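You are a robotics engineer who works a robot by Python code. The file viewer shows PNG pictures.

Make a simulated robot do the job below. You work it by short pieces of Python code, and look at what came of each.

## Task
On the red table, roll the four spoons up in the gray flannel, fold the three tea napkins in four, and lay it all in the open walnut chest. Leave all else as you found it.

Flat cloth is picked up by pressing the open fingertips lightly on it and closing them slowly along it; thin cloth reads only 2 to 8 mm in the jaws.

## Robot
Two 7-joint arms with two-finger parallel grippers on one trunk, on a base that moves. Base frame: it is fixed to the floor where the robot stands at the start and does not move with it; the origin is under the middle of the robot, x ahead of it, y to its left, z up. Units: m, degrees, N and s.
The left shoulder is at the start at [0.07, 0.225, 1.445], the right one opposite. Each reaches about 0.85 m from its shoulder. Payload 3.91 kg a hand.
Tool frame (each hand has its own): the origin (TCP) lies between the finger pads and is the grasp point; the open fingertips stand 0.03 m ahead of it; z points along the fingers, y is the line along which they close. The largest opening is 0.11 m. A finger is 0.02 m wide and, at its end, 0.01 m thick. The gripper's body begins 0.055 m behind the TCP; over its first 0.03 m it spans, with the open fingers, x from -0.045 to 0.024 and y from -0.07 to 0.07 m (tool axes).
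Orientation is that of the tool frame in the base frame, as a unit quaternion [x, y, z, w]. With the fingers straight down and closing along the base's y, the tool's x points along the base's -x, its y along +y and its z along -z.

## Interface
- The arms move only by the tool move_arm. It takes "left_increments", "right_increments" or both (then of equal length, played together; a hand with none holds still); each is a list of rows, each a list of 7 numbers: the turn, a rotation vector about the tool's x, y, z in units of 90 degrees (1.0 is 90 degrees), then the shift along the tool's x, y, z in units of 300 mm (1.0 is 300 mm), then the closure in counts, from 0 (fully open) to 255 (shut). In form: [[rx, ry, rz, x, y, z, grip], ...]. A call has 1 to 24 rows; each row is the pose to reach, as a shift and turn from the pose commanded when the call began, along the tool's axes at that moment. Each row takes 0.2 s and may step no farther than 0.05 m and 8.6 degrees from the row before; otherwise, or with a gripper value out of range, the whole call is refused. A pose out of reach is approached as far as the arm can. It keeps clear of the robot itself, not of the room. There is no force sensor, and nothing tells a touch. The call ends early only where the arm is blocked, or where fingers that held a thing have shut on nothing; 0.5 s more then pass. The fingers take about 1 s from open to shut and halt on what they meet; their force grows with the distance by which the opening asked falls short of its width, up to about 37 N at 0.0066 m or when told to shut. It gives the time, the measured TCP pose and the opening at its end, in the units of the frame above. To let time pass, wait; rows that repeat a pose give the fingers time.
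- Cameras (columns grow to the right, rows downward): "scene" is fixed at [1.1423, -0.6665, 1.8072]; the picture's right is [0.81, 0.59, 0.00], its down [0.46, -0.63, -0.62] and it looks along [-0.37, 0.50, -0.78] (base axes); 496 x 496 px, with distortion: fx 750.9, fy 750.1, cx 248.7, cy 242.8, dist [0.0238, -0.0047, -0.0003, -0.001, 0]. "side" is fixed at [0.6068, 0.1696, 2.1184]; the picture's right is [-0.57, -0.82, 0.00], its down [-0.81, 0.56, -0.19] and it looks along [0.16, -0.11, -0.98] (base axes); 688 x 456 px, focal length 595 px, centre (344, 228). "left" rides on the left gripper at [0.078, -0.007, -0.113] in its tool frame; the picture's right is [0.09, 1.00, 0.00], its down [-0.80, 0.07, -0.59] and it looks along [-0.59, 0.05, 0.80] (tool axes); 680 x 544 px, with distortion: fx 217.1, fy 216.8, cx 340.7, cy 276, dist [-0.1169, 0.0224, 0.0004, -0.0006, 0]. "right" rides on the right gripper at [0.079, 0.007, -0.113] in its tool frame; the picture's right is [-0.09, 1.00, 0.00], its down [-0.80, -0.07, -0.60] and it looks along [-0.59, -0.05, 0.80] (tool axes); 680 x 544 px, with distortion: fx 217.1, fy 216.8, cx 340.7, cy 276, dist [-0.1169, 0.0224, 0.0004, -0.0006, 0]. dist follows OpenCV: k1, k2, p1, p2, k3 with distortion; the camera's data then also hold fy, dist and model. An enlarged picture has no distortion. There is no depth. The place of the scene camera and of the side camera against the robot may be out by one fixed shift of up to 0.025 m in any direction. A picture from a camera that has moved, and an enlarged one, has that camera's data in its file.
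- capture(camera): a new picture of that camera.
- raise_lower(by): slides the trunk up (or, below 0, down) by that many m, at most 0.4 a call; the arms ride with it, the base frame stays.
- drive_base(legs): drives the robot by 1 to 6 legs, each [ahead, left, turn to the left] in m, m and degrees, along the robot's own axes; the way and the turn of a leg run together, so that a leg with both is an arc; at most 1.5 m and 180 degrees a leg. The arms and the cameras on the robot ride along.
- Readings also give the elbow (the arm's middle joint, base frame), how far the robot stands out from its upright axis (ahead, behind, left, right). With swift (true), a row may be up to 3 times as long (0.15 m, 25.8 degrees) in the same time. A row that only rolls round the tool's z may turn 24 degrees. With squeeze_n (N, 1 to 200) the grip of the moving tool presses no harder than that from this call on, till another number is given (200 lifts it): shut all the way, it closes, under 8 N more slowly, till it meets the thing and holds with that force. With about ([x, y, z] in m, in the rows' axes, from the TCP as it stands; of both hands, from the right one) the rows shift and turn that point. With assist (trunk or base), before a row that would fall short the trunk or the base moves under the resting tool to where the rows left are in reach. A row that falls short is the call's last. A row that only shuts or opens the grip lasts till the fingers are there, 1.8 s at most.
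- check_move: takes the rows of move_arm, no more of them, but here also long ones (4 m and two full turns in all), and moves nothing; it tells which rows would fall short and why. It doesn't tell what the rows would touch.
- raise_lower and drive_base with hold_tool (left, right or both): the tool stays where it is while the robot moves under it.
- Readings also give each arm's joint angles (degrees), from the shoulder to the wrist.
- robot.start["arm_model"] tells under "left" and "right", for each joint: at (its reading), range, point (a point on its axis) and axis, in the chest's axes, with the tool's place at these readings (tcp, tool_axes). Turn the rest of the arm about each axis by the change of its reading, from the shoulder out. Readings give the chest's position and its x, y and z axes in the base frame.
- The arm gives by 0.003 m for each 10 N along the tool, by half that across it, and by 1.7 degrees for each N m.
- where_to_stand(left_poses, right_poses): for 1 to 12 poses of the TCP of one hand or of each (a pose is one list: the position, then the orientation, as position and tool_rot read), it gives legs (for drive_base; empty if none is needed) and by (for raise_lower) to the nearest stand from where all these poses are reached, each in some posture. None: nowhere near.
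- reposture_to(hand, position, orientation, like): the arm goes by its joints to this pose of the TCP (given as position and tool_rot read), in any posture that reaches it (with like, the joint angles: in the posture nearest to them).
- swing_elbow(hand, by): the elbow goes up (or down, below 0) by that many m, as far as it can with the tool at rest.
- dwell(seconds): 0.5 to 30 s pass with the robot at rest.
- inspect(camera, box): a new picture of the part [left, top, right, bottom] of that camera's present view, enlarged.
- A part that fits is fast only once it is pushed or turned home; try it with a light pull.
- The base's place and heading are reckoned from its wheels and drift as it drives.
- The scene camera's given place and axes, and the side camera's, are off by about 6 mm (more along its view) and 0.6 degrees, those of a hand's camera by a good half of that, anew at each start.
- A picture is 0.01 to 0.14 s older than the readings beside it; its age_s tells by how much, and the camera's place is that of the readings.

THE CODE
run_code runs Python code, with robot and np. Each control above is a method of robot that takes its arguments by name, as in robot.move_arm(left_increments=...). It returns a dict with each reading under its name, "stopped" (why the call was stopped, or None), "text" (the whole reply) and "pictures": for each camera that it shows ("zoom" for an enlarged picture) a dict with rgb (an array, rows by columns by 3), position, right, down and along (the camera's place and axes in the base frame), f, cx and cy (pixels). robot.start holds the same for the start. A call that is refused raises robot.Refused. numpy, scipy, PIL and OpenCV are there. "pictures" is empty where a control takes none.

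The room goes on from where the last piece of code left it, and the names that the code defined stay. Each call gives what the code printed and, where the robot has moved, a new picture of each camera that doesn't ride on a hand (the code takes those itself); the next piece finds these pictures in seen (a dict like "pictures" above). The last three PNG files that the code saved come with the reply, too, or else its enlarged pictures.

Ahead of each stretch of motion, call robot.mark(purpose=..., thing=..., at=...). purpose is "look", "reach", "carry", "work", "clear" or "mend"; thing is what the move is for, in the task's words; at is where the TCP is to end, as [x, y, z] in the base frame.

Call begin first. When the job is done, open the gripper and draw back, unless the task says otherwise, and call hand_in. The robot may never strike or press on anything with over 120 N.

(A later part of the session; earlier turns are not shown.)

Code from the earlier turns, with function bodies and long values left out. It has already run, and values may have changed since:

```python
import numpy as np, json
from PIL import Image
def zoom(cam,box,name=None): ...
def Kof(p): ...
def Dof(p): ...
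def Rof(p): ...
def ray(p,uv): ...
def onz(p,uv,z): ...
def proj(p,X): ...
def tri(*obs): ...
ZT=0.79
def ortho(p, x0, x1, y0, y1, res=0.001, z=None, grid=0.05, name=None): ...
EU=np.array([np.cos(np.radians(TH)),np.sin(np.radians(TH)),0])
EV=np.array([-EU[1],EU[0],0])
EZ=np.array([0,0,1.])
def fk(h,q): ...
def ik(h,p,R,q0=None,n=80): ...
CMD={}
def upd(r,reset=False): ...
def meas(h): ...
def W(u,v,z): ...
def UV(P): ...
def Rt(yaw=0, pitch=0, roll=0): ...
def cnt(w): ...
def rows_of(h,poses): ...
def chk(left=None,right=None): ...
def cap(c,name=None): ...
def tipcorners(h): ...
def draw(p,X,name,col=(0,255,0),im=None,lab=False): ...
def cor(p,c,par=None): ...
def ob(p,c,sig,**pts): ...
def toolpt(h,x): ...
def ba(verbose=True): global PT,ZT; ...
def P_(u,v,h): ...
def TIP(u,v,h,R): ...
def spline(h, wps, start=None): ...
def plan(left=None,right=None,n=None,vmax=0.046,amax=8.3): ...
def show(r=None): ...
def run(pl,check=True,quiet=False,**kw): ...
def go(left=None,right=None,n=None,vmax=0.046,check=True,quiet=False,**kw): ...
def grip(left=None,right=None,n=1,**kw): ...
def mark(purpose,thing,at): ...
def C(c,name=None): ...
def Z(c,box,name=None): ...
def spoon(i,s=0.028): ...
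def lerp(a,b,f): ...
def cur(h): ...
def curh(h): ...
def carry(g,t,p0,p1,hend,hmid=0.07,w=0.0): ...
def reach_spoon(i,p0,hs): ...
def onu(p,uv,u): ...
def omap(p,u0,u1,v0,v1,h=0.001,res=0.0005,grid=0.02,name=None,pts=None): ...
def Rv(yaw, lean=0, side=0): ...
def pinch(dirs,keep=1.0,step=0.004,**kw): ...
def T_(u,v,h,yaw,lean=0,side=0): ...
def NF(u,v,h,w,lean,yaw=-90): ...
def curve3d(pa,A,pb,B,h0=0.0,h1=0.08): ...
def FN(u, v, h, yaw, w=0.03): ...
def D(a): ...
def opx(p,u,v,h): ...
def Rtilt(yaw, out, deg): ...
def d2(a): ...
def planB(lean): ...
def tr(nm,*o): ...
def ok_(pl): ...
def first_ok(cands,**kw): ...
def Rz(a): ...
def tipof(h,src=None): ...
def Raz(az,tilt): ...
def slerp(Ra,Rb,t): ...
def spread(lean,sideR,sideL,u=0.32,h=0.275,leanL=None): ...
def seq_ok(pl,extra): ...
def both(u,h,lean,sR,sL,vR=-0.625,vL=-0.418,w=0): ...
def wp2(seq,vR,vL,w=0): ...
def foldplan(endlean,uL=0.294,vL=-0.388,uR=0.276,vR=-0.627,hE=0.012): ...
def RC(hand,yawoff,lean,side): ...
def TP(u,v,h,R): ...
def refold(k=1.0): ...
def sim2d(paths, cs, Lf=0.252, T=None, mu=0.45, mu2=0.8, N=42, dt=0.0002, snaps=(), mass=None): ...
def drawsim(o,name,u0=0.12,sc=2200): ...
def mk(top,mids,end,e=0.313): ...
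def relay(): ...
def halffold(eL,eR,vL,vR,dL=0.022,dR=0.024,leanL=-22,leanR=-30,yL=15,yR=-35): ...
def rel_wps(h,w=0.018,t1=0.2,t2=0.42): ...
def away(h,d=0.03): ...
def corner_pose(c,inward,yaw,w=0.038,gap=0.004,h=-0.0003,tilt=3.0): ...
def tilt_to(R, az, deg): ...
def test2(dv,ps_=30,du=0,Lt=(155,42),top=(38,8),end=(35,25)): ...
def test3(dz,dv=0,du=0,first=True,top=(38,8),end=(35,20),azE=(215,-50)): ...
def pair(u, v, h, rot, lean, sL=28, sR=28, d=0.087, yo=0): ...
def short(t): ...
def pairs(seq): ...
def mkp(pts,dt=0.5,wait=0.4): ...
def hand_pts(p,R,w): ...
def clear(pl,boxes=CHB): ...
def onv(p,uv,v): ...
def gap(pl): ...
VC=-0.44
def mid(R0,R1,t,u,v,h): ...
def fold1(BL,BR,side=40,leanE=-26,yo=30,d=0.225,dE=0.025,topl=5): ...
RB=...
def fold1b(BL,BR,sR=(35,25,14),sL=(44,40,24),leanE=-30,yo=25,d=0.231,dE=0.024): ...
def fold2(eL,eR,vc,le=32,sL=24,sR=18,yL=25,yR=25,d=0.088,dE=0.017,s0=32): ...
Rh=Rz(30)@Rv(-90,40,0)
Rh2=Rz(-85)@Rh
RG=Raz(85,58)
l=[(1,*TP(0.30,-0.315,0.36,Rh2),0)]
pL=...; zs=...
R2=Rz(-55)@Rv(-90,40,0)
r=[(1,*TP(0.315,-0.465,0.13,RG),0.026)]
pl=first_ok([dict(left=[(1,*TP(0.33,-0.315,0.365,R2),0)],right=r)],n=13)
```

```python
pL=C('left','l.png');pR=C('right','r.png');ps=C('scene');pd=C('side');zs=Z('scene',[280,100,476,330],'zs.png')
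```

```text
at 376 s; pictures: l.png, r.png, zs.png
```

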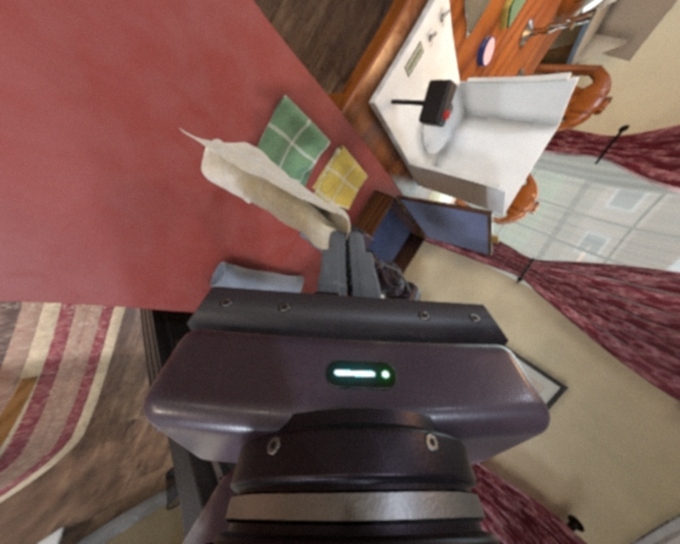

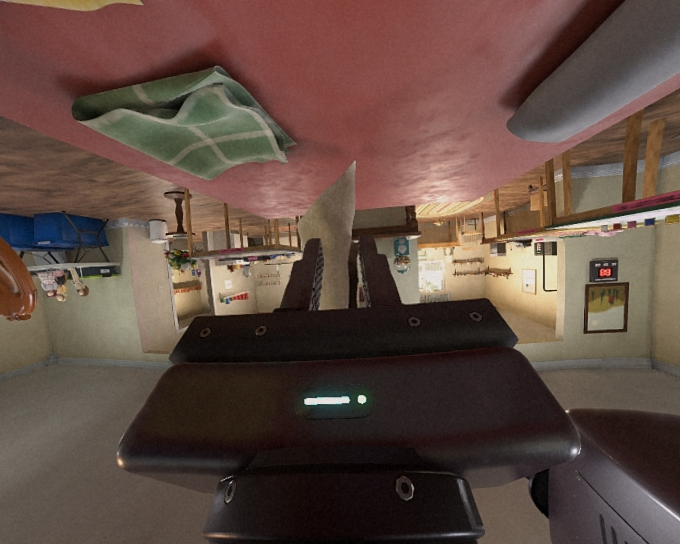

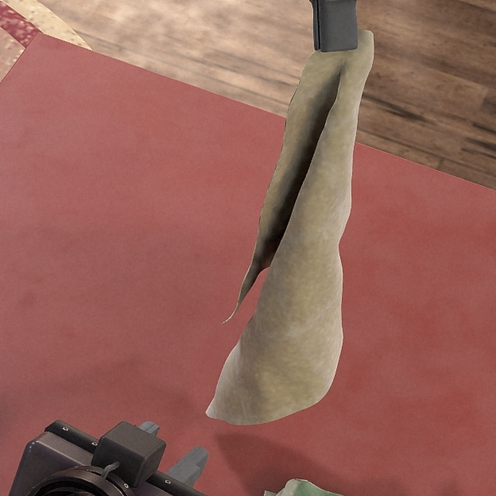

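```python
zr=Z('right',[270,140,400,320],'zr.png');zl=Z('left',[165,110,375,278],'zl.png');zd=Z('side',[285,140,355,220],'zd.png')
tr('bottom',(zs,(207,414)),(pR,(355,161)))
for h in(0.09,0.11,0.13,0.15):
    X=onz(zs,(222,323),ZT+h);print(h,UV(X),'zr',proj(zr,X).round(),'zl',proj(zl,X).round(),'zd',proj(zd,X).round())
```

```text
bottom [ 0.3047 -0.3499  0.015 ] [0.0004, 0.0004]
0.09 [ 0.296  -0.3221  0.8899] zr [[431. 260.]] zl [[235. 297.]] zd [[385. 362.]]
0.11 [ 0.2997 -0.3377  0.9099] zr [[425. 300.]] zl [[278. 315.]] zd [[408. 315.]]
0.13 [ 0.3034 -0.3532  0.9299] zr [[418. 343.]] zl [[320. 333.]] zd [[432. 266.]]
0.15 [ 0.3071 -0.3688  0.9499] zr [[410. 391.]] zl [[363. 351.]] zd [[456. 216.]]
at 376 s; pictures: zr.png, zl.png, zd.png
```

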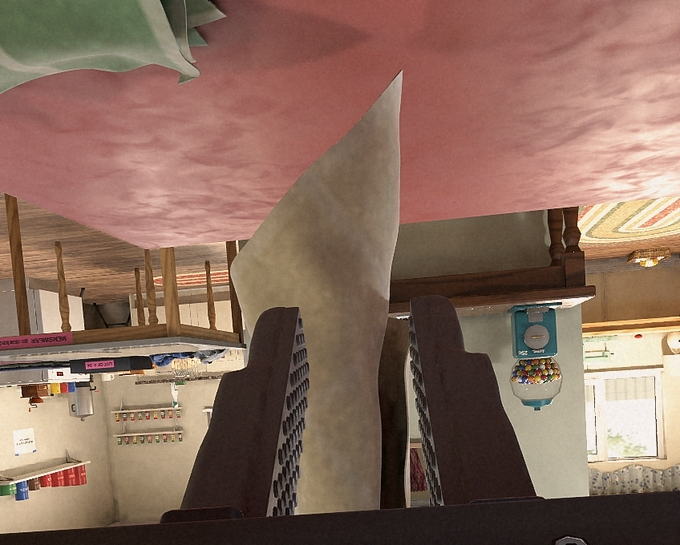

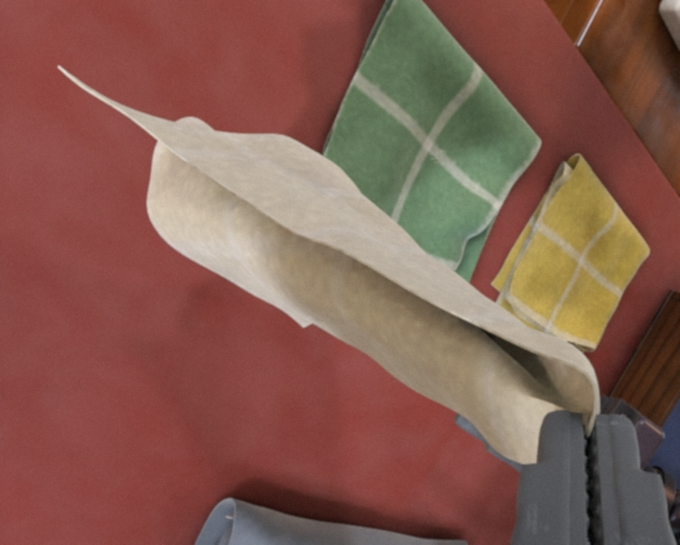

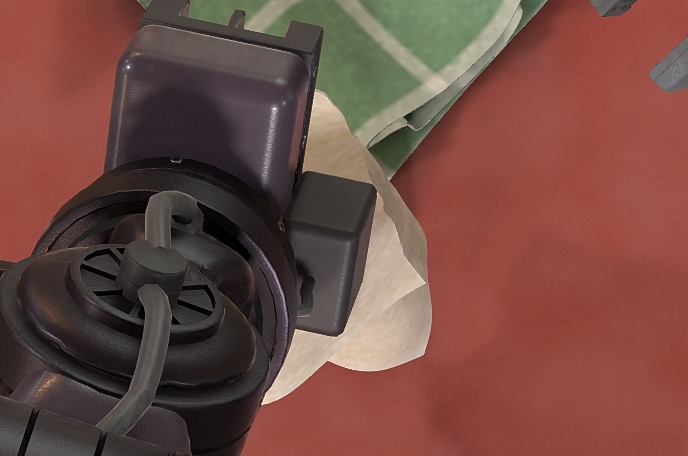

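```python
B3=tr('B3',(zs,(222,323)),(zl,(303,326)),(zd,(428,280)))
RG=Raz(86,78)
pl=first_ok([dict(right=[(1,*TP(0.296,-0.378,0.136,RG),0.024)])],n=6)
if pl:
    print(clear(pl,RB),clear(pl),seq_ok(pl,dict(right=[(*TP(0.30,-0.326,0.136,RG),0.024)])))
    mark('reach','beige tea napkin',pl['right'][-1][0]);run(pl)
    zr=Z('right',[280,160,400,300],'zr.png');zs=Z('scene',[335,200,435,300],'zs.png');zd=Z('side',[305,150,375,220],'zd.png')
```

```text
B3 [ 0.302  -0.3481  0.1226] [0.0005, 0.0014, 0.0017]
0 6 OK
{} {} every row is in reach
rows 6 t 377.6
  left uv [ 0.3187 -0.299 ] tip h 0.3653 err [-0.2  0.2  0.3] w 0.0018 q [117.3, 77.0, -108.3, 137.0, -51.2, 4.9, 9.6]
  right uv [ 0.2929 -0.4072] tip h 0.1364 err [-1.1 -0.   0.4] w 0.0257 q [51.2, 42.2, -105.0, 93.6, 6.8, 27.6, 46.1]
at 378 s; pictures: scene, side, zr.png, zs.png, zd.png
```

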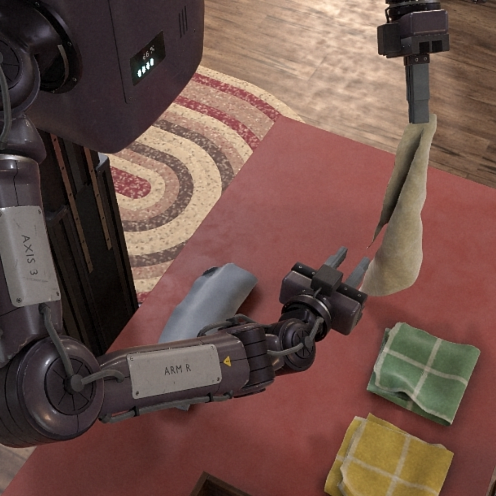

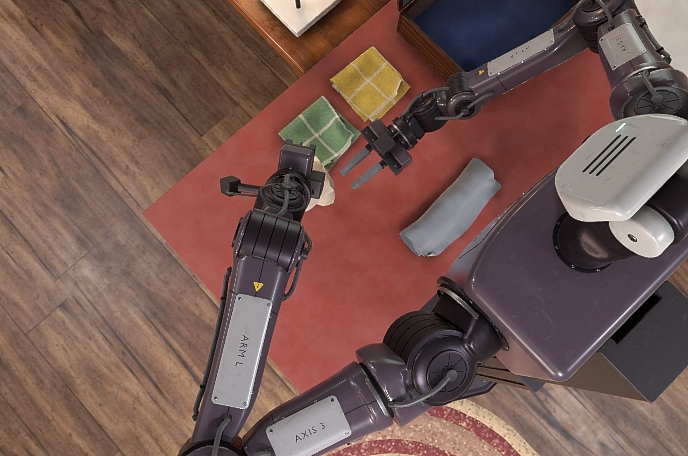

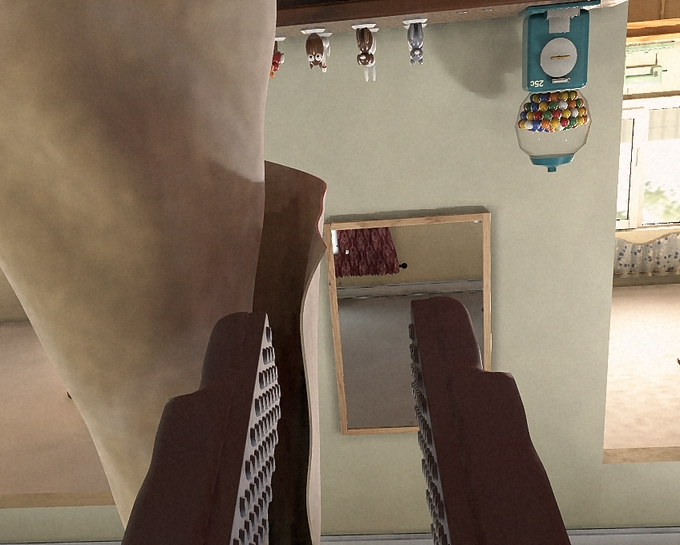

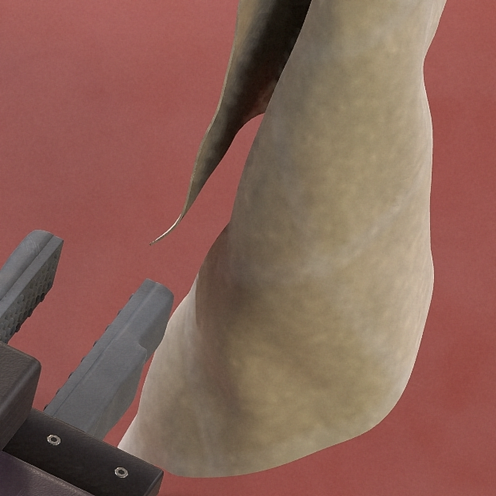

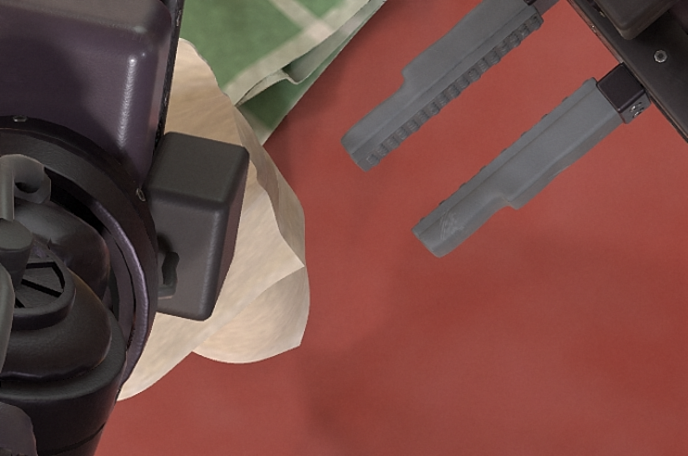

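```python
B3=tr('B3',(zr,(333,236)),(zs,(149,244)),(zd,(304,265)))
for uv in[(303,320),(309,420),(324,183),(255,300),(262,200)]:
    print(uv,[onv(zr,uv,v).round(4) for v in(-0.348,-0.325,-0.30)])
print(curve3d(zs,[(180,218),(190,190),(207,133),(222,100)],zd,[(304,265),(303,215),(285,180),(262,145)],0.1,0.25).round(4))
print(curve3d(zs,[(228,225),(205,260),(192,290),(170,320)],zr,[(275,0),(267,100),(262,220),(255,300),(250,400)],0.02,0.25).round(4))
```

```text
B3 [ 0.3002 -0.346   0.1208] [0.001, 0.0004, 0.001]
(303, 320) [array([ 0.3078, -0.348 ,  0.1387]), array([ 0.3116, -0.325 ,  0.1448]), array([ 0.3157, -0.3   ,  0.1514])]
(309, 420) [array([ 0.3088, -0.348 ,  0.1641]), array([ 0.3127, -0.325 ,  0.1733]), array([ 0.317 , -0.3   ,  0.1834])]
(324, 183) [array([ 0.3001, -0.348 ,  0.1084]), array([ 0.3029, -0.325 ,  0.1108]), array([ 0.3061, -0.3   ,  0.1133])]
(255, 300) [array([ 0.3186, -0.348 ,  0.1334]), array([ 0.3238, -0.325 ,  0.1388]), array([ 0.3294, -0.3   ,  0.1447])]
(262, 200) [array([ 0.3142, -0.348 ,  0.1111]), array([ 0.3189, -0.325 ,  0.1137]), array([ 0.3239, -0.3   ,  0.1166])]
[[ 0.3097 -0.3532  0.148   0.3592]
 [ 0.3106 -0.3519  0.1605  0.6759]
 [ 0.3115 -0.3494  0.185   0.3913]
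 [ 0.3135 -0.3479  0.1995  0.648 ]]
[[ 0.3201 -0.3331  0.128   0.2691]
 [ 0.3164 -0.3373  0.113   0.4604]
 [ 0.3135 -0.3331  0.091   0.3391]
 [ 0.3102 -0.3402  0.0815  0.2204]]
at 378 s; pictures: none, as the robot has not moved
```

```python
pl=plan(right=[(0.5,*TP(0.3015,-0.353,0.134,RG),0.024),(1,*TP(0.3045,-0.326,0.133,RG),0.024)],n=6)
mark('reach','beige tea napkin',pl['right'][-1][0]);run(pl)
zr=Z('right',[280,160,400,300],'zr.png');zs=Z('scene',[335,200,435,300],'zs.png');zd=Z('side',[305,150,375,220],'zd.png')
```

```text
rows 6 t 379.1
  left uv [ 0.3188 -0.2987] tip h 0.3653 err [-0.2  0.5  0.3] w 0.0018 q [117.4, 77.0, -108.2, 137.0, -51.2, 4.9, 9.6]
  right uv [ 0.302  -0.3545] tip h 0.1332 err [-0.5  0.7  0.3] w 0.0257 q [51.2, 33.6, -104.4, 88.8, 7.1, 23.7, 48.0]
at 379 s; pictures: scene, side, zr.png, zs.png, zd.png
```

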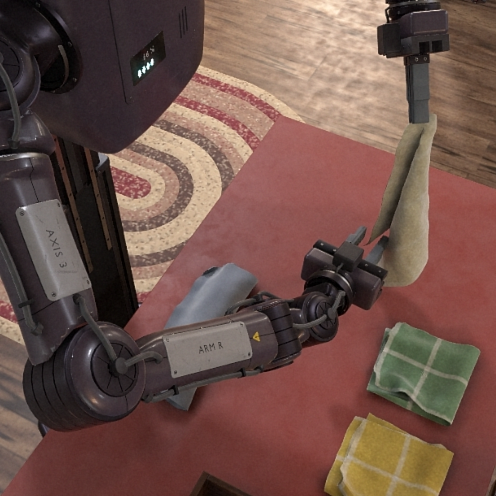

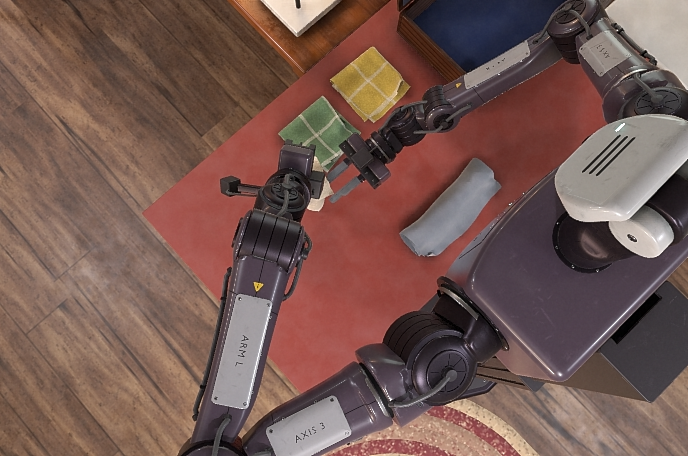

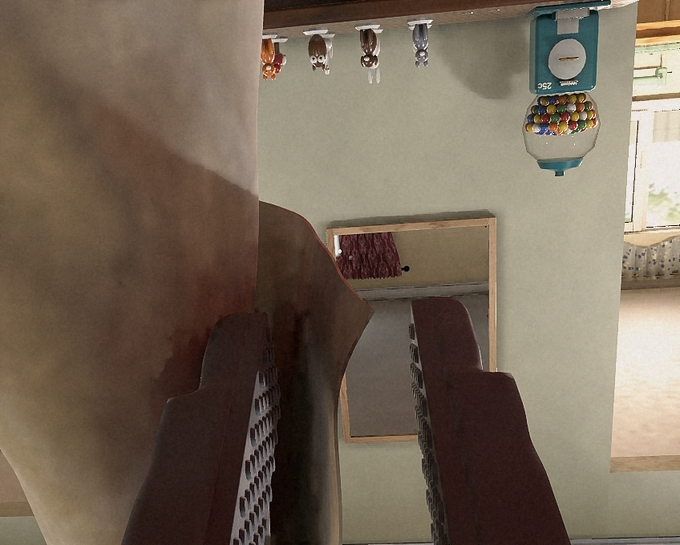

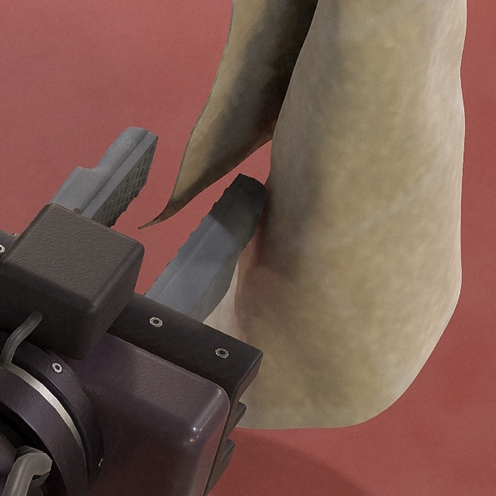

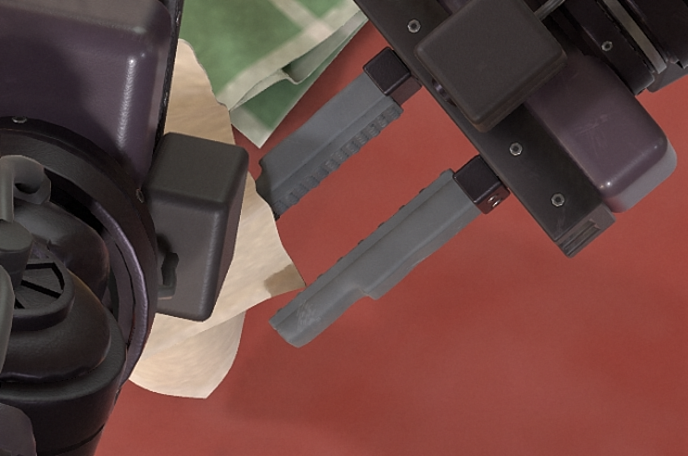

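```python
B3=tr('B3',(zr,(375,310)),(zs,(138,228)),(zd,(304,286)))
vt=float(np.clip(B3[1]+0.023,-0.328,-0.316));print(vt)
mark('work','beige tea napkin',TIP(0.305,vt,0.133,RG))
pl={'right':[(*TP(0.305,vt,0.133,RG),0.02),(*TP(0.306,vt,0.133,RG),0.013),(*TP(0.306,vt,0.133,RG),0.0),(*TP(0.306,vt,0.133,RG),0.0)]}
run(pl)
zr=Z('right',[280,160,400,300],'zr.png');zs=Z('scene',[335,200,435,300],'zs.png');print(np.linalg.norm(tipof('left')-tipof('right')))
```

```text
B3 [ 0.2957 -0.342   0.122 ] [0.0007, 0.0008, 0.0003]
-0.3189677027400038
rows 4 t 380.6
  left uv [ 0.3187 -0.2987] tip h 0.3653 err [-0.3  0.5  0.3] w 0.0018 q [117.4, 77.0, -108.2, 137.0, -51.2, 4.9, 9.6]
  right uv [ 0.3036 -0.3484] tip h 0.1331 err [-0.4 -0.2  0.1] w 0.0018 q [51.1, 32.4, -104.0, 87.8, 6.7, 24.0, 48.3]
0.23327182141234531
at 381 s; pictures: scene, side, zr.png, zs.png
```

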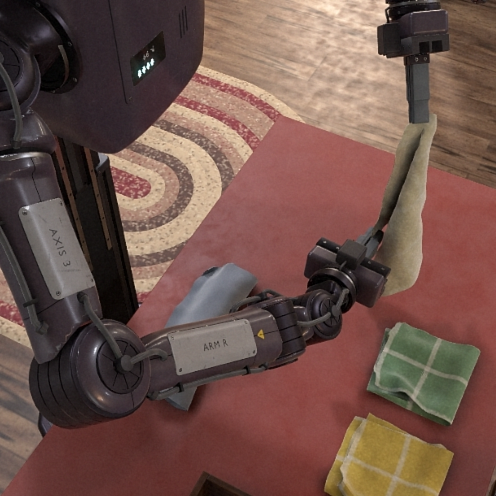

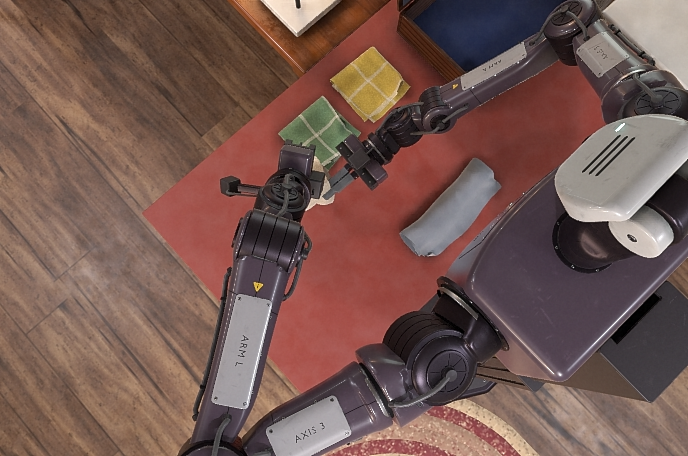

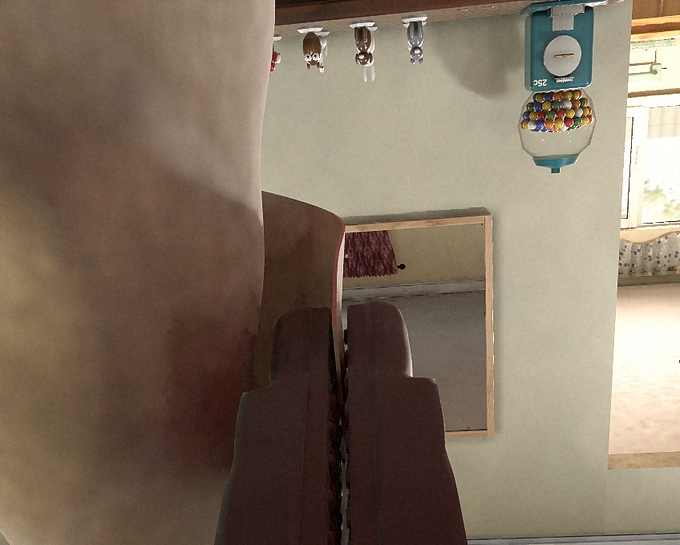

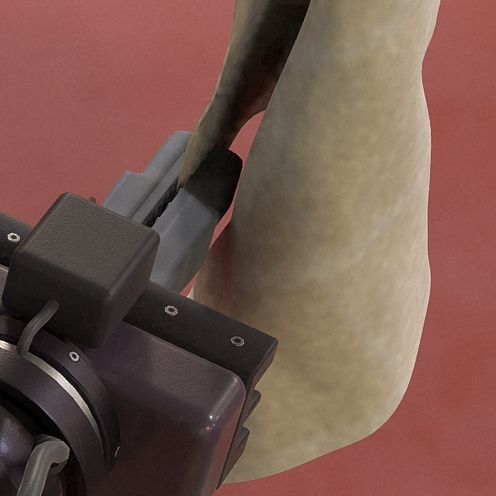

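```python
eL=(*TP(0.335,VC+0.113,0.285,Rv(-90,28,-30)),0);eR=(*TP(0.335,VC-0.113,0.285,Rv(90,28,12)),0)
RL0=CMD['left'][1].copy();RR0=CMD['right'][1].copy()
l=[(0.33,*mid(RL0,eL[1],0.33,0.325,-0.315,0.358)),(0.66,*mid(RL0,eL[1],0.68,0.327,-0.32,0.33)),(1,*eL)]
r=[(0.33,*mid(RR0,eR[1],0.33,0.305,-0.42,0.165)),(0.66,*mid(RR0,eR[1],0.68,0.315,-0.508,0.222)),(1,*eR)]
pl=first_ok([dict(left=l,right=r)],n=14)
if pl:
    print(np.round([np.linalg.norm(tipof('left',a[:2])-tipof('right',b[:2])) for a,b in zip(pl['left'],pl['right'])],3),clear(pl))
    mark('work','beige tea napkin',pl['right'][-1][0]);run(pl)
    pL=C('left','l.png');pR=C('right','r.png');zs=Z('scene',[250,170,496,446],'zs.png');ps=C('scene');pd=C('side')
```

```text
0 14 OK
[0.23  0.226 0.223 0.221 0.22  0.219 0.218 0.217 0.217 0.216 0.217 0.219
 0.223 0.226] {}
rows 14 t 385.3
  left uv [ 0.3225 -0.3119] tip h 0.2846 err [-0.3  0.1 -0.4] w 0.0018 q [104.1, 73.0, -114.7, 135.2, -38.8, -10.7, 47.5]
  right uv [ 0.3209 -0.56  ] tip h 0.2848 err [-0.2 -0.8 -0.3] w 0.0018 q [100.0, 54.1, -101.4, 135.3, -65.6, -23.4, 74.2]
at 387 s; pictures: scene, side, l.png, r.png, zs.png
```

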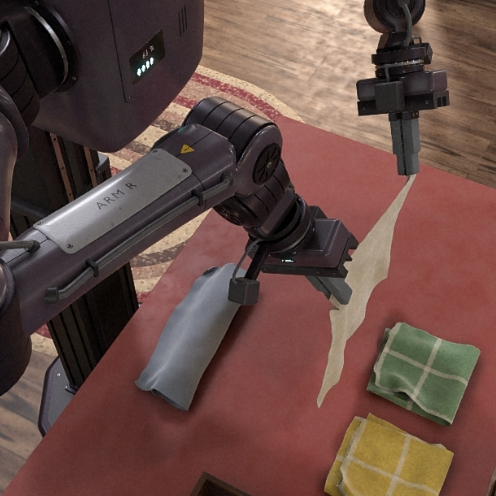

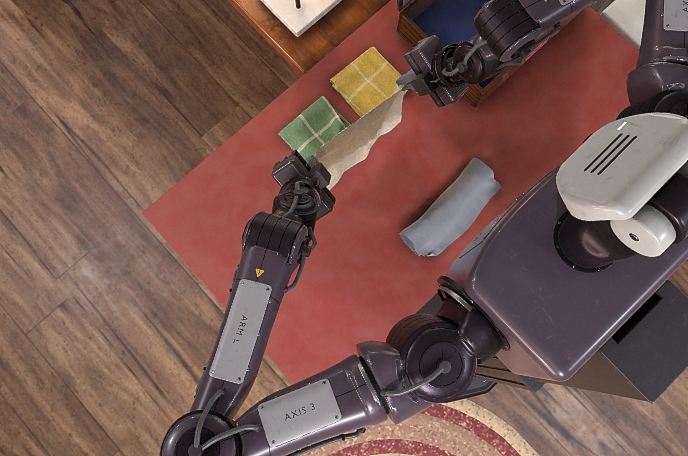

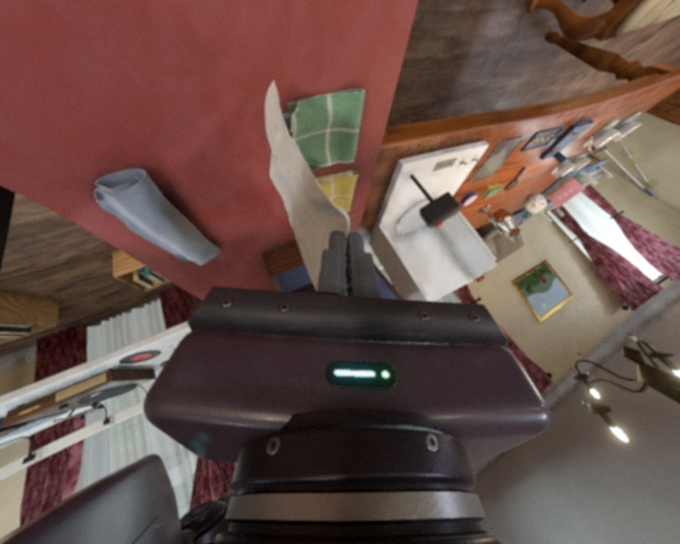

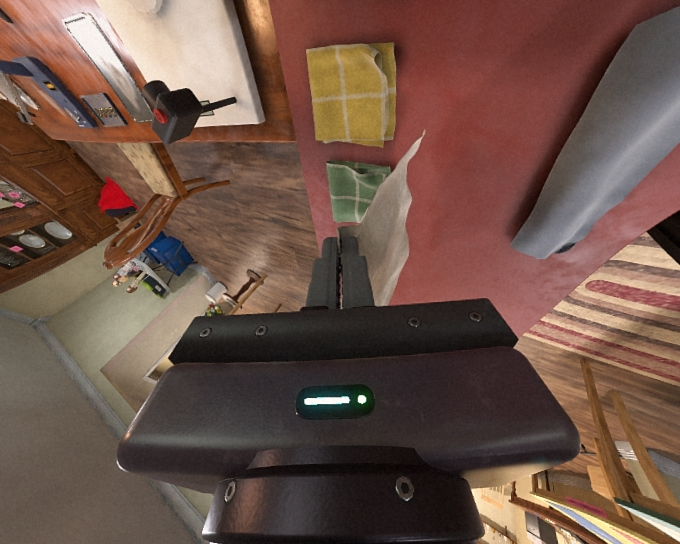

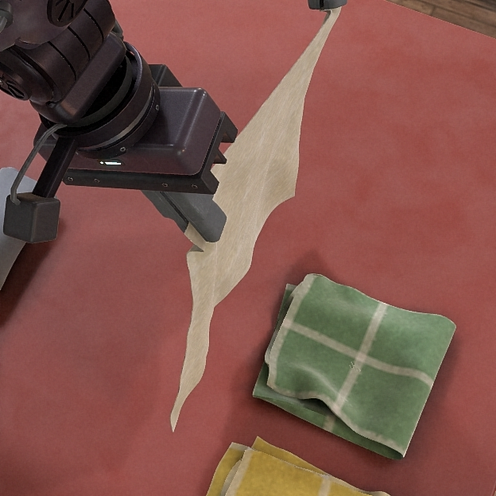

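```python
tr('BL',(zs,(295,196)),(pL,(274,80)));tr('BR',(zs,(173,432)),(pR,(424,130)),(pd,(401,121)))
zd=Z('side',[305,75,420,195],'zd.png')
```

```text
BL [ 0.35   -0.3179  0.0398] [0.0062, 0.0062]
BR [ 0.3342 -0.5797  0.0411] [0.0071, 0.0075, 0.004]
at 387 s; pictures: zd.png
```

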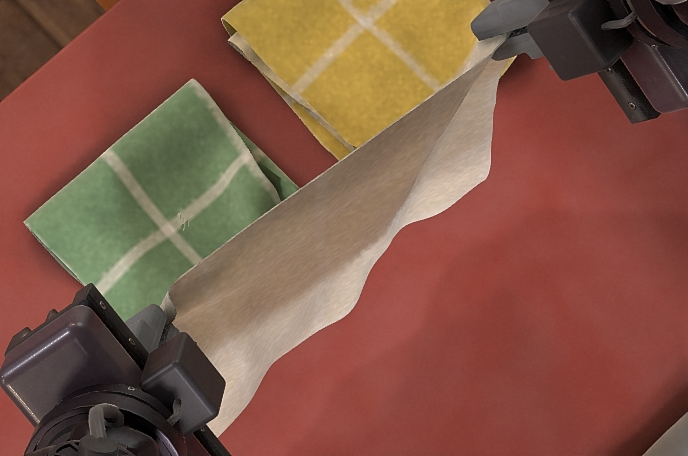

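```python
rows=[(0.345,0.27,28),(0.328,0.254,27),(0.296,0.241,25),(0.27,0.224,22),(0.255,0.205,20),(0.245,0.188,19)]
P=[pair(u,VC,h,0,ln,30,12+2*i,d=0.226) for i,(u,h,ln) in enumerate(rows)];pl=dict(left=[p[0] for p in P],right=[p[1] for p in P]);print(ok_(pl))
mark('work','beige tea napkin',pl['right'][-1][0]);run(pl)
pL=C('left','l.png');pR=C('right','r.png');ps=C('scene');pd=C('side');zs=Z('scene',[240,190,400,420],'zs.png')
```

```text
OK
rows 6 t 389.1
  left uv [ 0.2362 -0.3122] tip h 0.1877 err [-0.3 -0.2 -0.3] w 0.0018 q [88.4, 75.5, -122.2, 137.8, -28.9, -18.3, 37.9]
  right uv [ 0.2352 -0.5652] tip h 0.1879 err [-0.6 -1.1 -0.1] w 0.0018 q [81.4, 69.0, -110.0, 139.2, -41.4, -27.8, 49.4]
at 390 s; pictures: scene, side, l.png, r.png, zs.png
```

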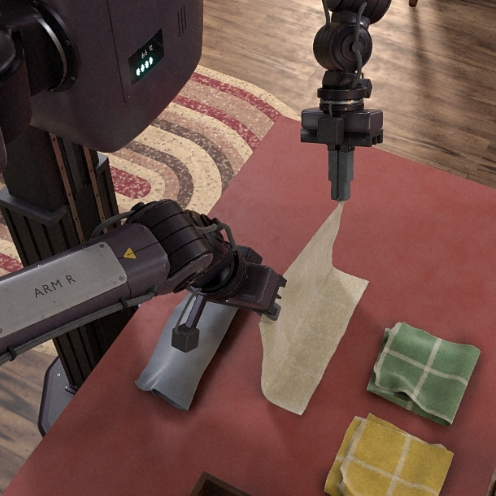

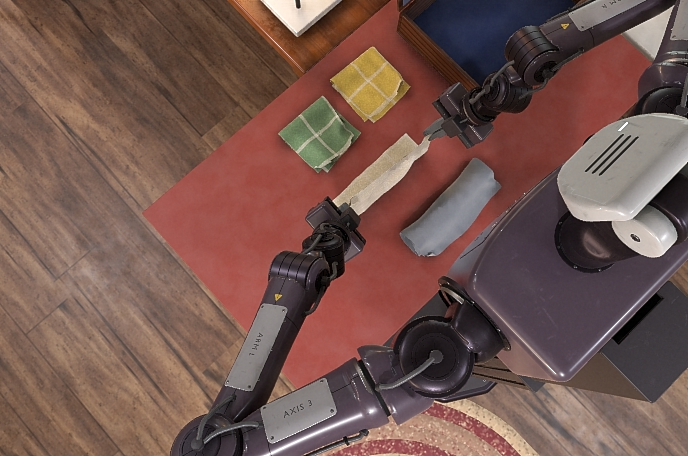

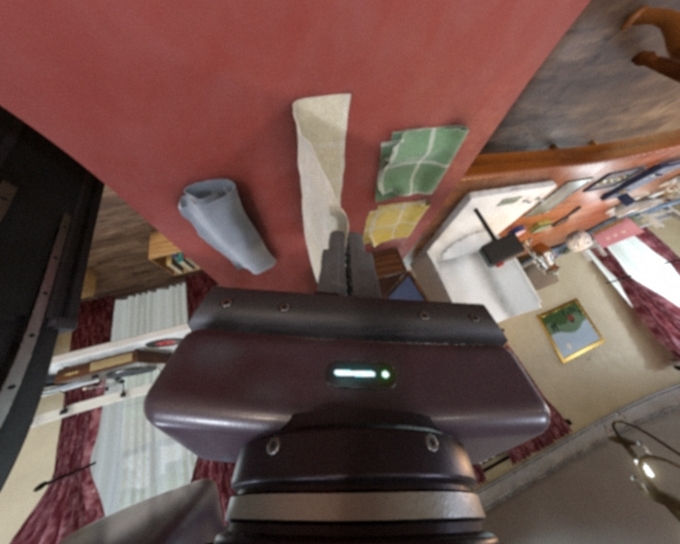

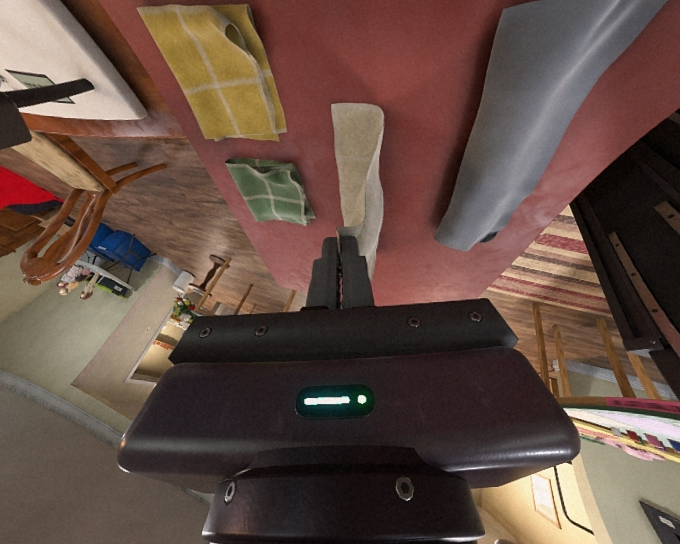

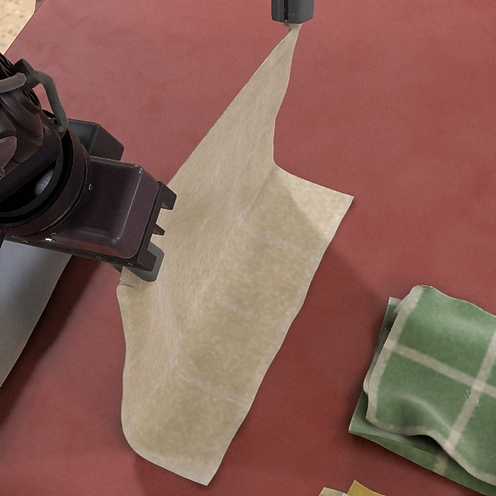

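```python
BL=tr('BL',(zs,(353,197)),(pL,(351,94)));BR=tr('BR',(zs,(207,485)),(pR,(331,103)),(pd,(406,133)));print(np.linalg.norm(BL-BR))
z1=Z('scene',[315,180,365,230],'z1.png');z2=Z('side',[405,120,450,165],'z2.png');z3=Z('left',[300,180,380,260],'z3.png')
```

```text
BL [ 0.3091 -0.313   0.0015] [0.0001, 0.0001]
BR [ 0.3121 -0.5851  0.0039] [0.0007, 0.001, 0.0004]
0.2720822302172635
at 390 s; pictures: z1.png, z2.png, z3.png
```

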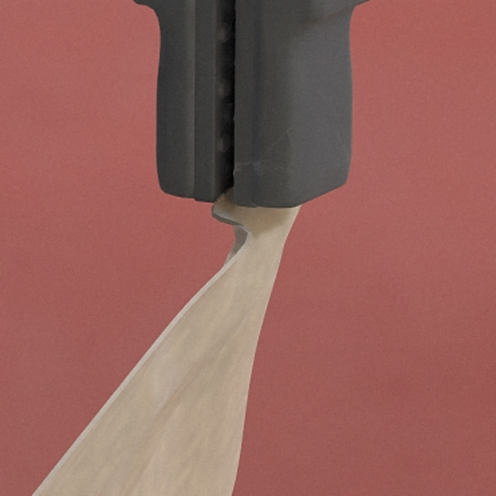

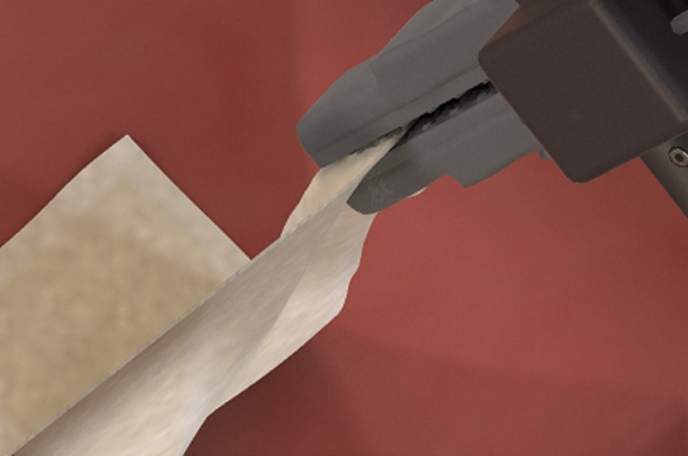

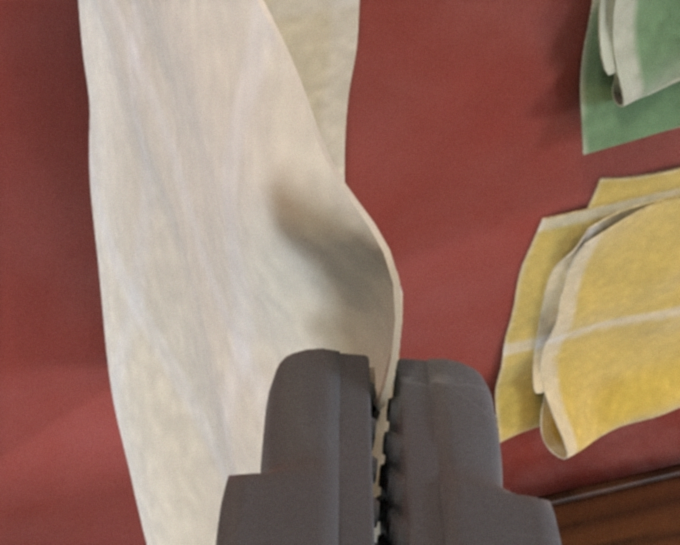

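```python
def fold1c(BL,BR,d=0.227,dE=0.023,dv=-0.001):
    c=(BL[:2]+BR[:2])/2+np.array([0,dv]);q=BL[:2]-BR[:2];rot=np.degrees(np.arctan2(q[1],q[0]))-90;n=d2(rot);o=d2(rot+90)*d/2
    S=[(0.15,-0.10,0.152,12,32,22,0),(0.31,-0.124,0.113,5,34,22,0),(0.48,-0.102,0.077,-12,34,20,0.1),(0.66,-0.073,0.047,-23,32,16,0.3),(0.84,-0.045,0.024,-28,28,10,0.65),(1,-dE,0.012,-28,20,4,1)]
    l=[(t,*TP(*(c+n*x+o),h,RC('left',rot+25*y,ln,-sL)),0) for t,x,h,ln,sL,sR,y in S]
    r=[(t,*TP(*(c+n*x-o),h,RC('right',rot-18*y,ln,sR)),0) for t,x,h,ln,sL,sR,y in S]
    return dict(left=l,right=r)
RB={'roll':[(0.05,0.16),(-0.67,-0.40),(0,0.045)],'yellow':[(0.38,0.53),(-0.68,-0.53),(0,0.035)],'green':[(0.365,0.525),(-0.505,-0.365),(0,0.035)],'table':[(0,0.58),(-1.14,0),(-0.1,0)]}
pl=first_ok([fold1c(BL,BR)],n=15);c=clear(pl,RB);c.update(clear(pl));print(c)
if min(v[0] for k,v in c.items() if k[1]!='table')>0.008:
    mark('work','beige tea napkin',pl['right'][-1][0]);run(pl)
    zd=Z('side',[310,115,450,250],'zd.png');pR=C('right','r.png');zs=Z('scene',[220,220,420,440],'zs.png')
```

```text
0 15 OK
{('left', 'table'): (0.0043, 14), ('right', 'roll'): (0.0497, 6), ('right', 'table'): (0.0067, 14), ('right', 'yellow'): (0.0179, 14)}
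rows 15 t 393.1
  left uv [ 0.2939 -0.3224] tip h 0.0123 err [ 0.1 -0.6  0.3] w 0.0018 q [69.4, 39.2, -115.7, 83.8, -39.0, 20.4, 75.6]
  right uv [ 0.3008 -0.5702] tip h 0.0122 err [-0.7 -0.3  0.2] w 0.0018 q [71.8, 24.4, -115.1, 70.2, -61.9, 21.6, 65.0]
at 393 s; pictures: scene, side, zd.png, r.png, zs.png
```

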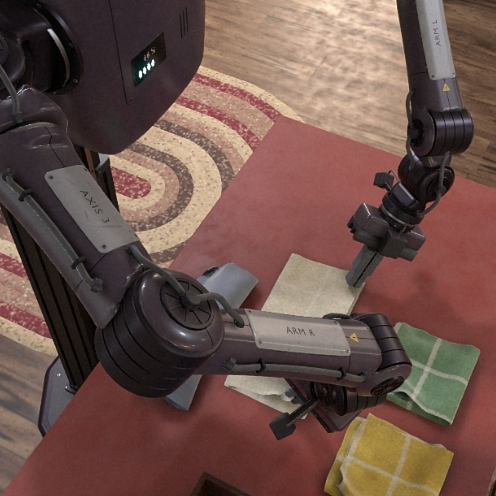

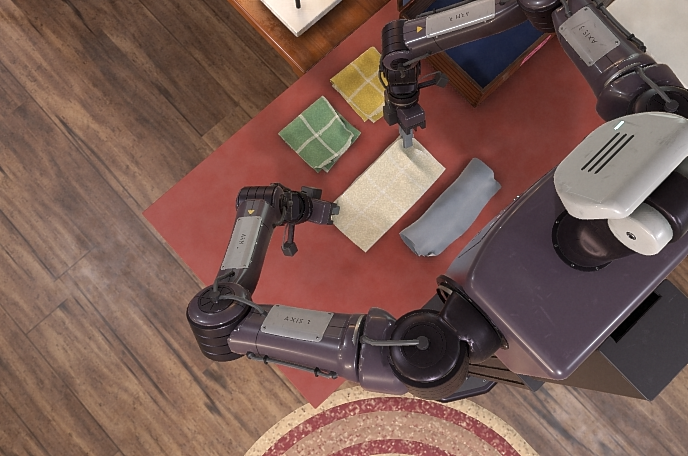

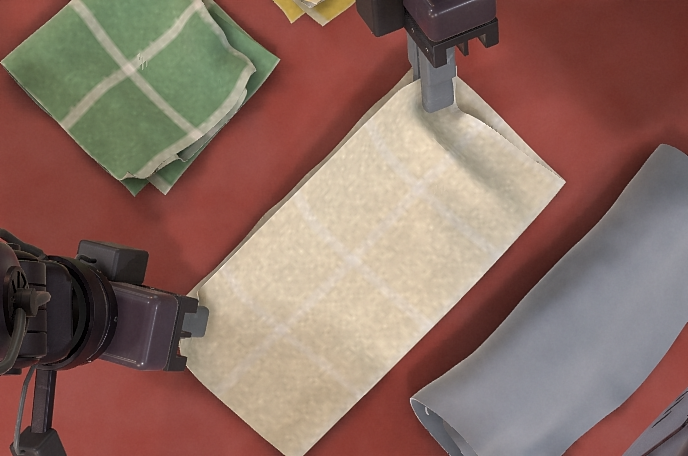

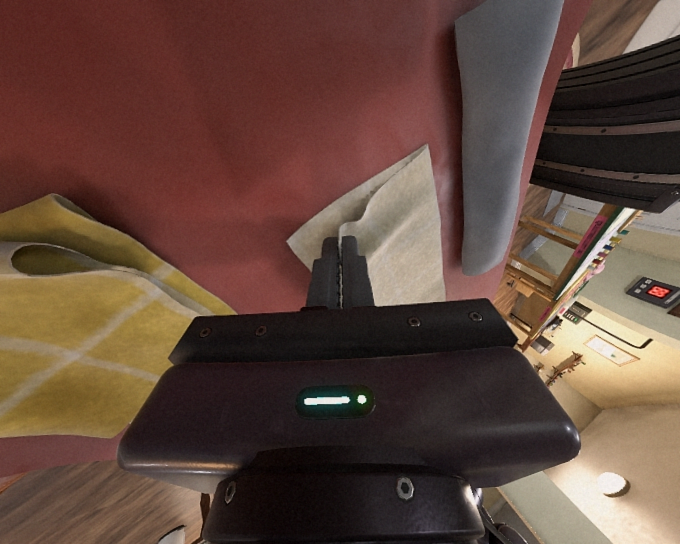

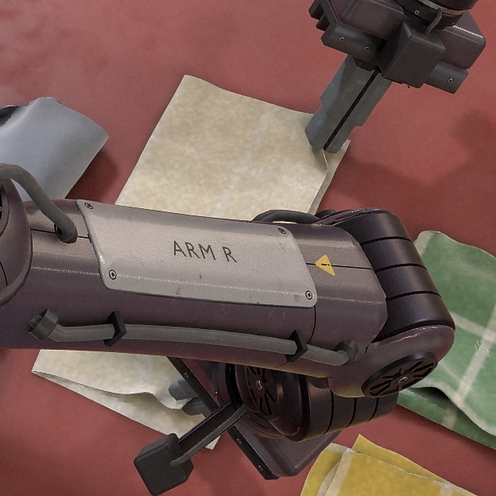

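```python
cN=UV(onz(zs,(186,74),ZT+0.005))[:2];print(cN)
pR_,RR_=CMD['right'];pL_,RL_=CMD['left']
pl=dict(right=[(pR_+0.002*EU-0.004*EV,RR_,0),(pR_+0.004*EU-0.008*EV,RR_,0)],left=[(pL_+0.001*EU,RL_,0),(pL_+0.002*EU,RL_,0)]);run(pl,quiet=True)
mark('clear','beige tea napkin',CMD['right'][0])
run({h:[(CMD[h][0]+EZ*0.001,CMD[h][1],0.016)] for h in('left','right')},quiet=True)
cpN=corner_pose(cN-np.array([0.002,-0.001]),-46,44)
l=[(0.14,*away('left',0.03),0.02),(0.56,*T_(0.345,-0.255,0.075,-135,0,-5),0.034),(1,*T_(0.345,-0.24,0.065,-205),0.038)]
r=[(0.14,*away('right',0.03),0.02),(0.56,*T_(0.25,-0.45,0.06,52,0,3),0.036),(0.88,*cpN(0.036)),(1,*cpN(0.024))]
pl=first_ok([dict(left=l,right=r)],n=12);print(clear(pl),clear(pl,RB))
if pl:
    mark('reach','beige tea napkin',pl['right'][-1][0]);run(pl)
    pR=C('right','r.png');pL=C('left');ps=C('scene');zl=Z('left',[385,185,465,249],'zl.png')
    pts=[cN,BL[:2]]
    a=omap(pR,0.14,0.24,-0.37,-0.27,h=0.005,res=0.00025,pts=pts);b=omap(pL,0.26,0.36,-0.37,-0.27,h=0.001,res=0.00025,pts=pts)
    Image.fromarray(np.hstack([a[:400,:400],b[:400,:400]])).save('m.png')
```

```text
[ 0.1715 -0.3204]
0 32 OK
{} {('left', 'table'): (0.0057, 0), ('right', 'yellow'): (0.0235, 0), ('right', 'table'): (0.0087, 0), ('right', 'roll'): (0.0357, 21)}
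rows 32 t 403.1
  left uv [ 0.3455 -0.2401] tip h 0.0657 err [0.5 0.  0.7] w 0.0382 q [85.7, 38.8, -121.4, 95.1, -56.0, -6.2, -59.4]
  right uv [ 0.1786 -0.3286] tip h 0.0240 err [-0.3  0.4 -0. ] w 0.0377 q [62.9, -11.8, -111.0, 78.5, -72.1, -25.1, 137.8]
at 403 s; pictures: scene, side, r.png, zl.png, m.png
```

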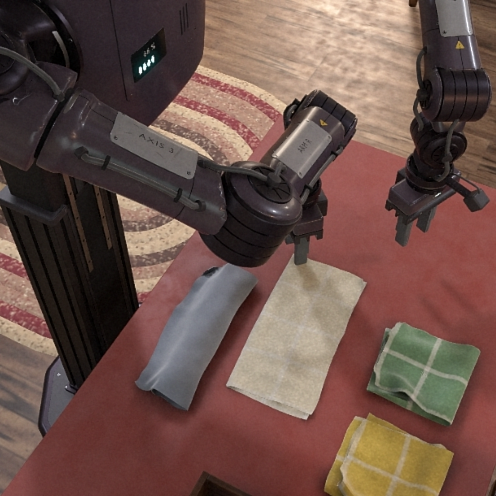

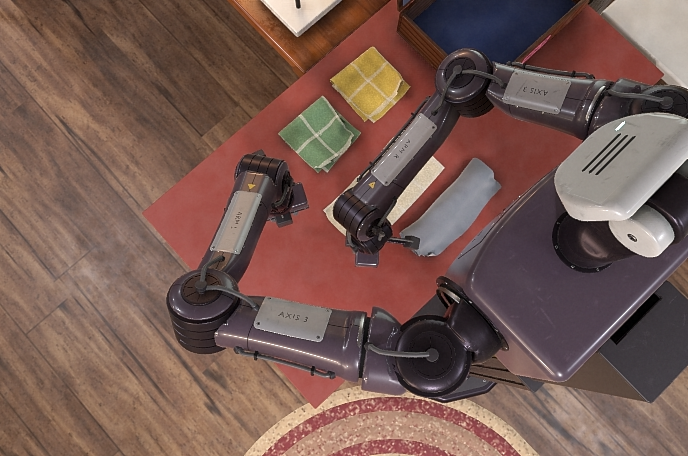

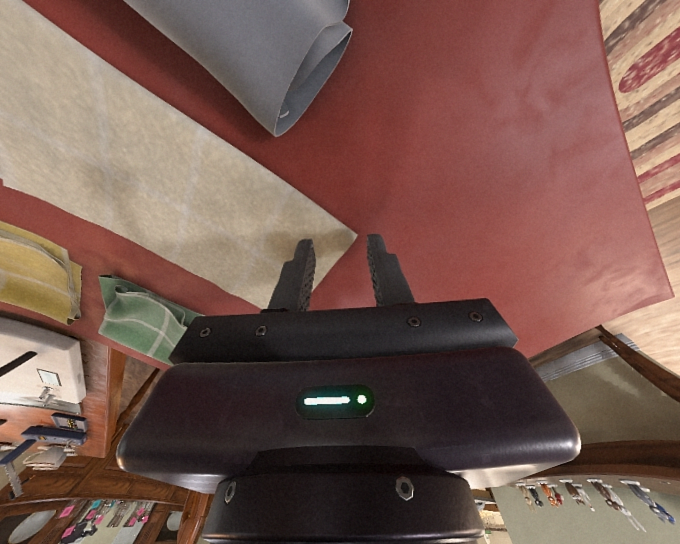

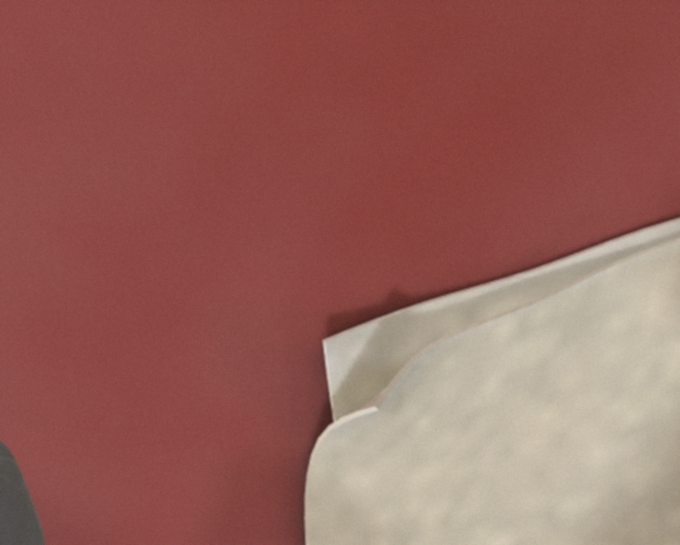

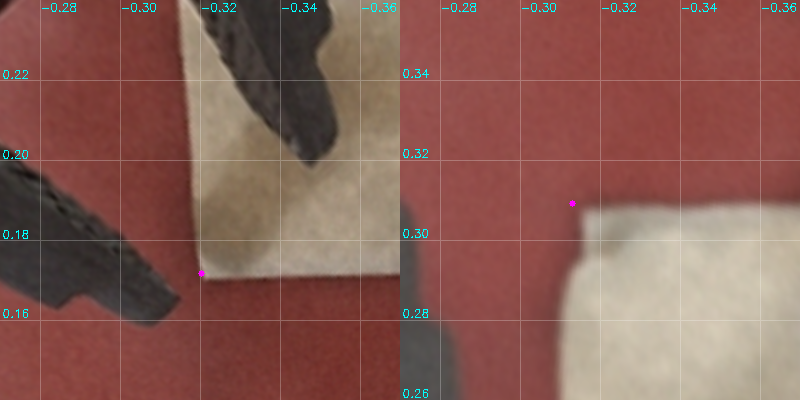

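```python
cpN=corner_pose((0.1705,-0.320),-44,46,h=0.0)
pl=plan(right=[(0.6,*cpN(0.008)),(1,*cpN())],n=3);run(pl,quiet=True)
mark('work','beige tea napkin',CMD['right'][0]);pinch({'right':D(-44)},keep=0.9)
zr=Z('right',[270,170,420,300],'zr.png');zl=Z('left',[385,185,465,249],'zl.png')
t0=tipof('right')
for y,az,dg in[(30,186,37),(24,178,36),(20,172,36),(24,178,32)]:
    RT_=tilt_to(Rt(y),az,dg);a=(*TP(t0[0]+0.002,t0[1],0.016,RT_),0);print(y,az,dg,clear(dict(right=[a]),RB),chk(right=[a])[:90],gap(dict(left=[corner_pose((0.30,-0.306),-130,-220)()],right=[a])))
```

```text
rows 10 t 406.5
  left uv [ 0.3454 -0.24  ] tip h 0.0657 err [0.4 0.  0.7] w 0.0382 q [85.7, 38.7, -121.4, 95.0, -56.0, -6.1, -59.4]
  right uv [ 0.1902 -0.3386] tip h 0.0012 err [-1.2  1.2  1.2] w 0.002 q [61.8, -10.6, -113.2, 75.6, -68.1, -25.2, 131.6]
30 186 37 {('right', 'roll'): (0.0172, 0), ('right', 'table'): (0.0081, 0)} every row is in reach [0.031]
24 178 36 {('right', 'roll'): (0.0245, 0), ('right', 'table'): (0.0081, 0)} every row is in reach [0.029]
20 172 36 {('right', 'roll'): (0.0285, 0), ('right', 'table'): (0.0081, 0)} every row is in reach [0.029]
24 178 32 {('right', 'roll'): (0.0333, 0), ('right', 'table'): (0.0089, 0)} every row is in reach [0.023]
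at 406 s; pictures: scene, side, zr.png, zl.png
```

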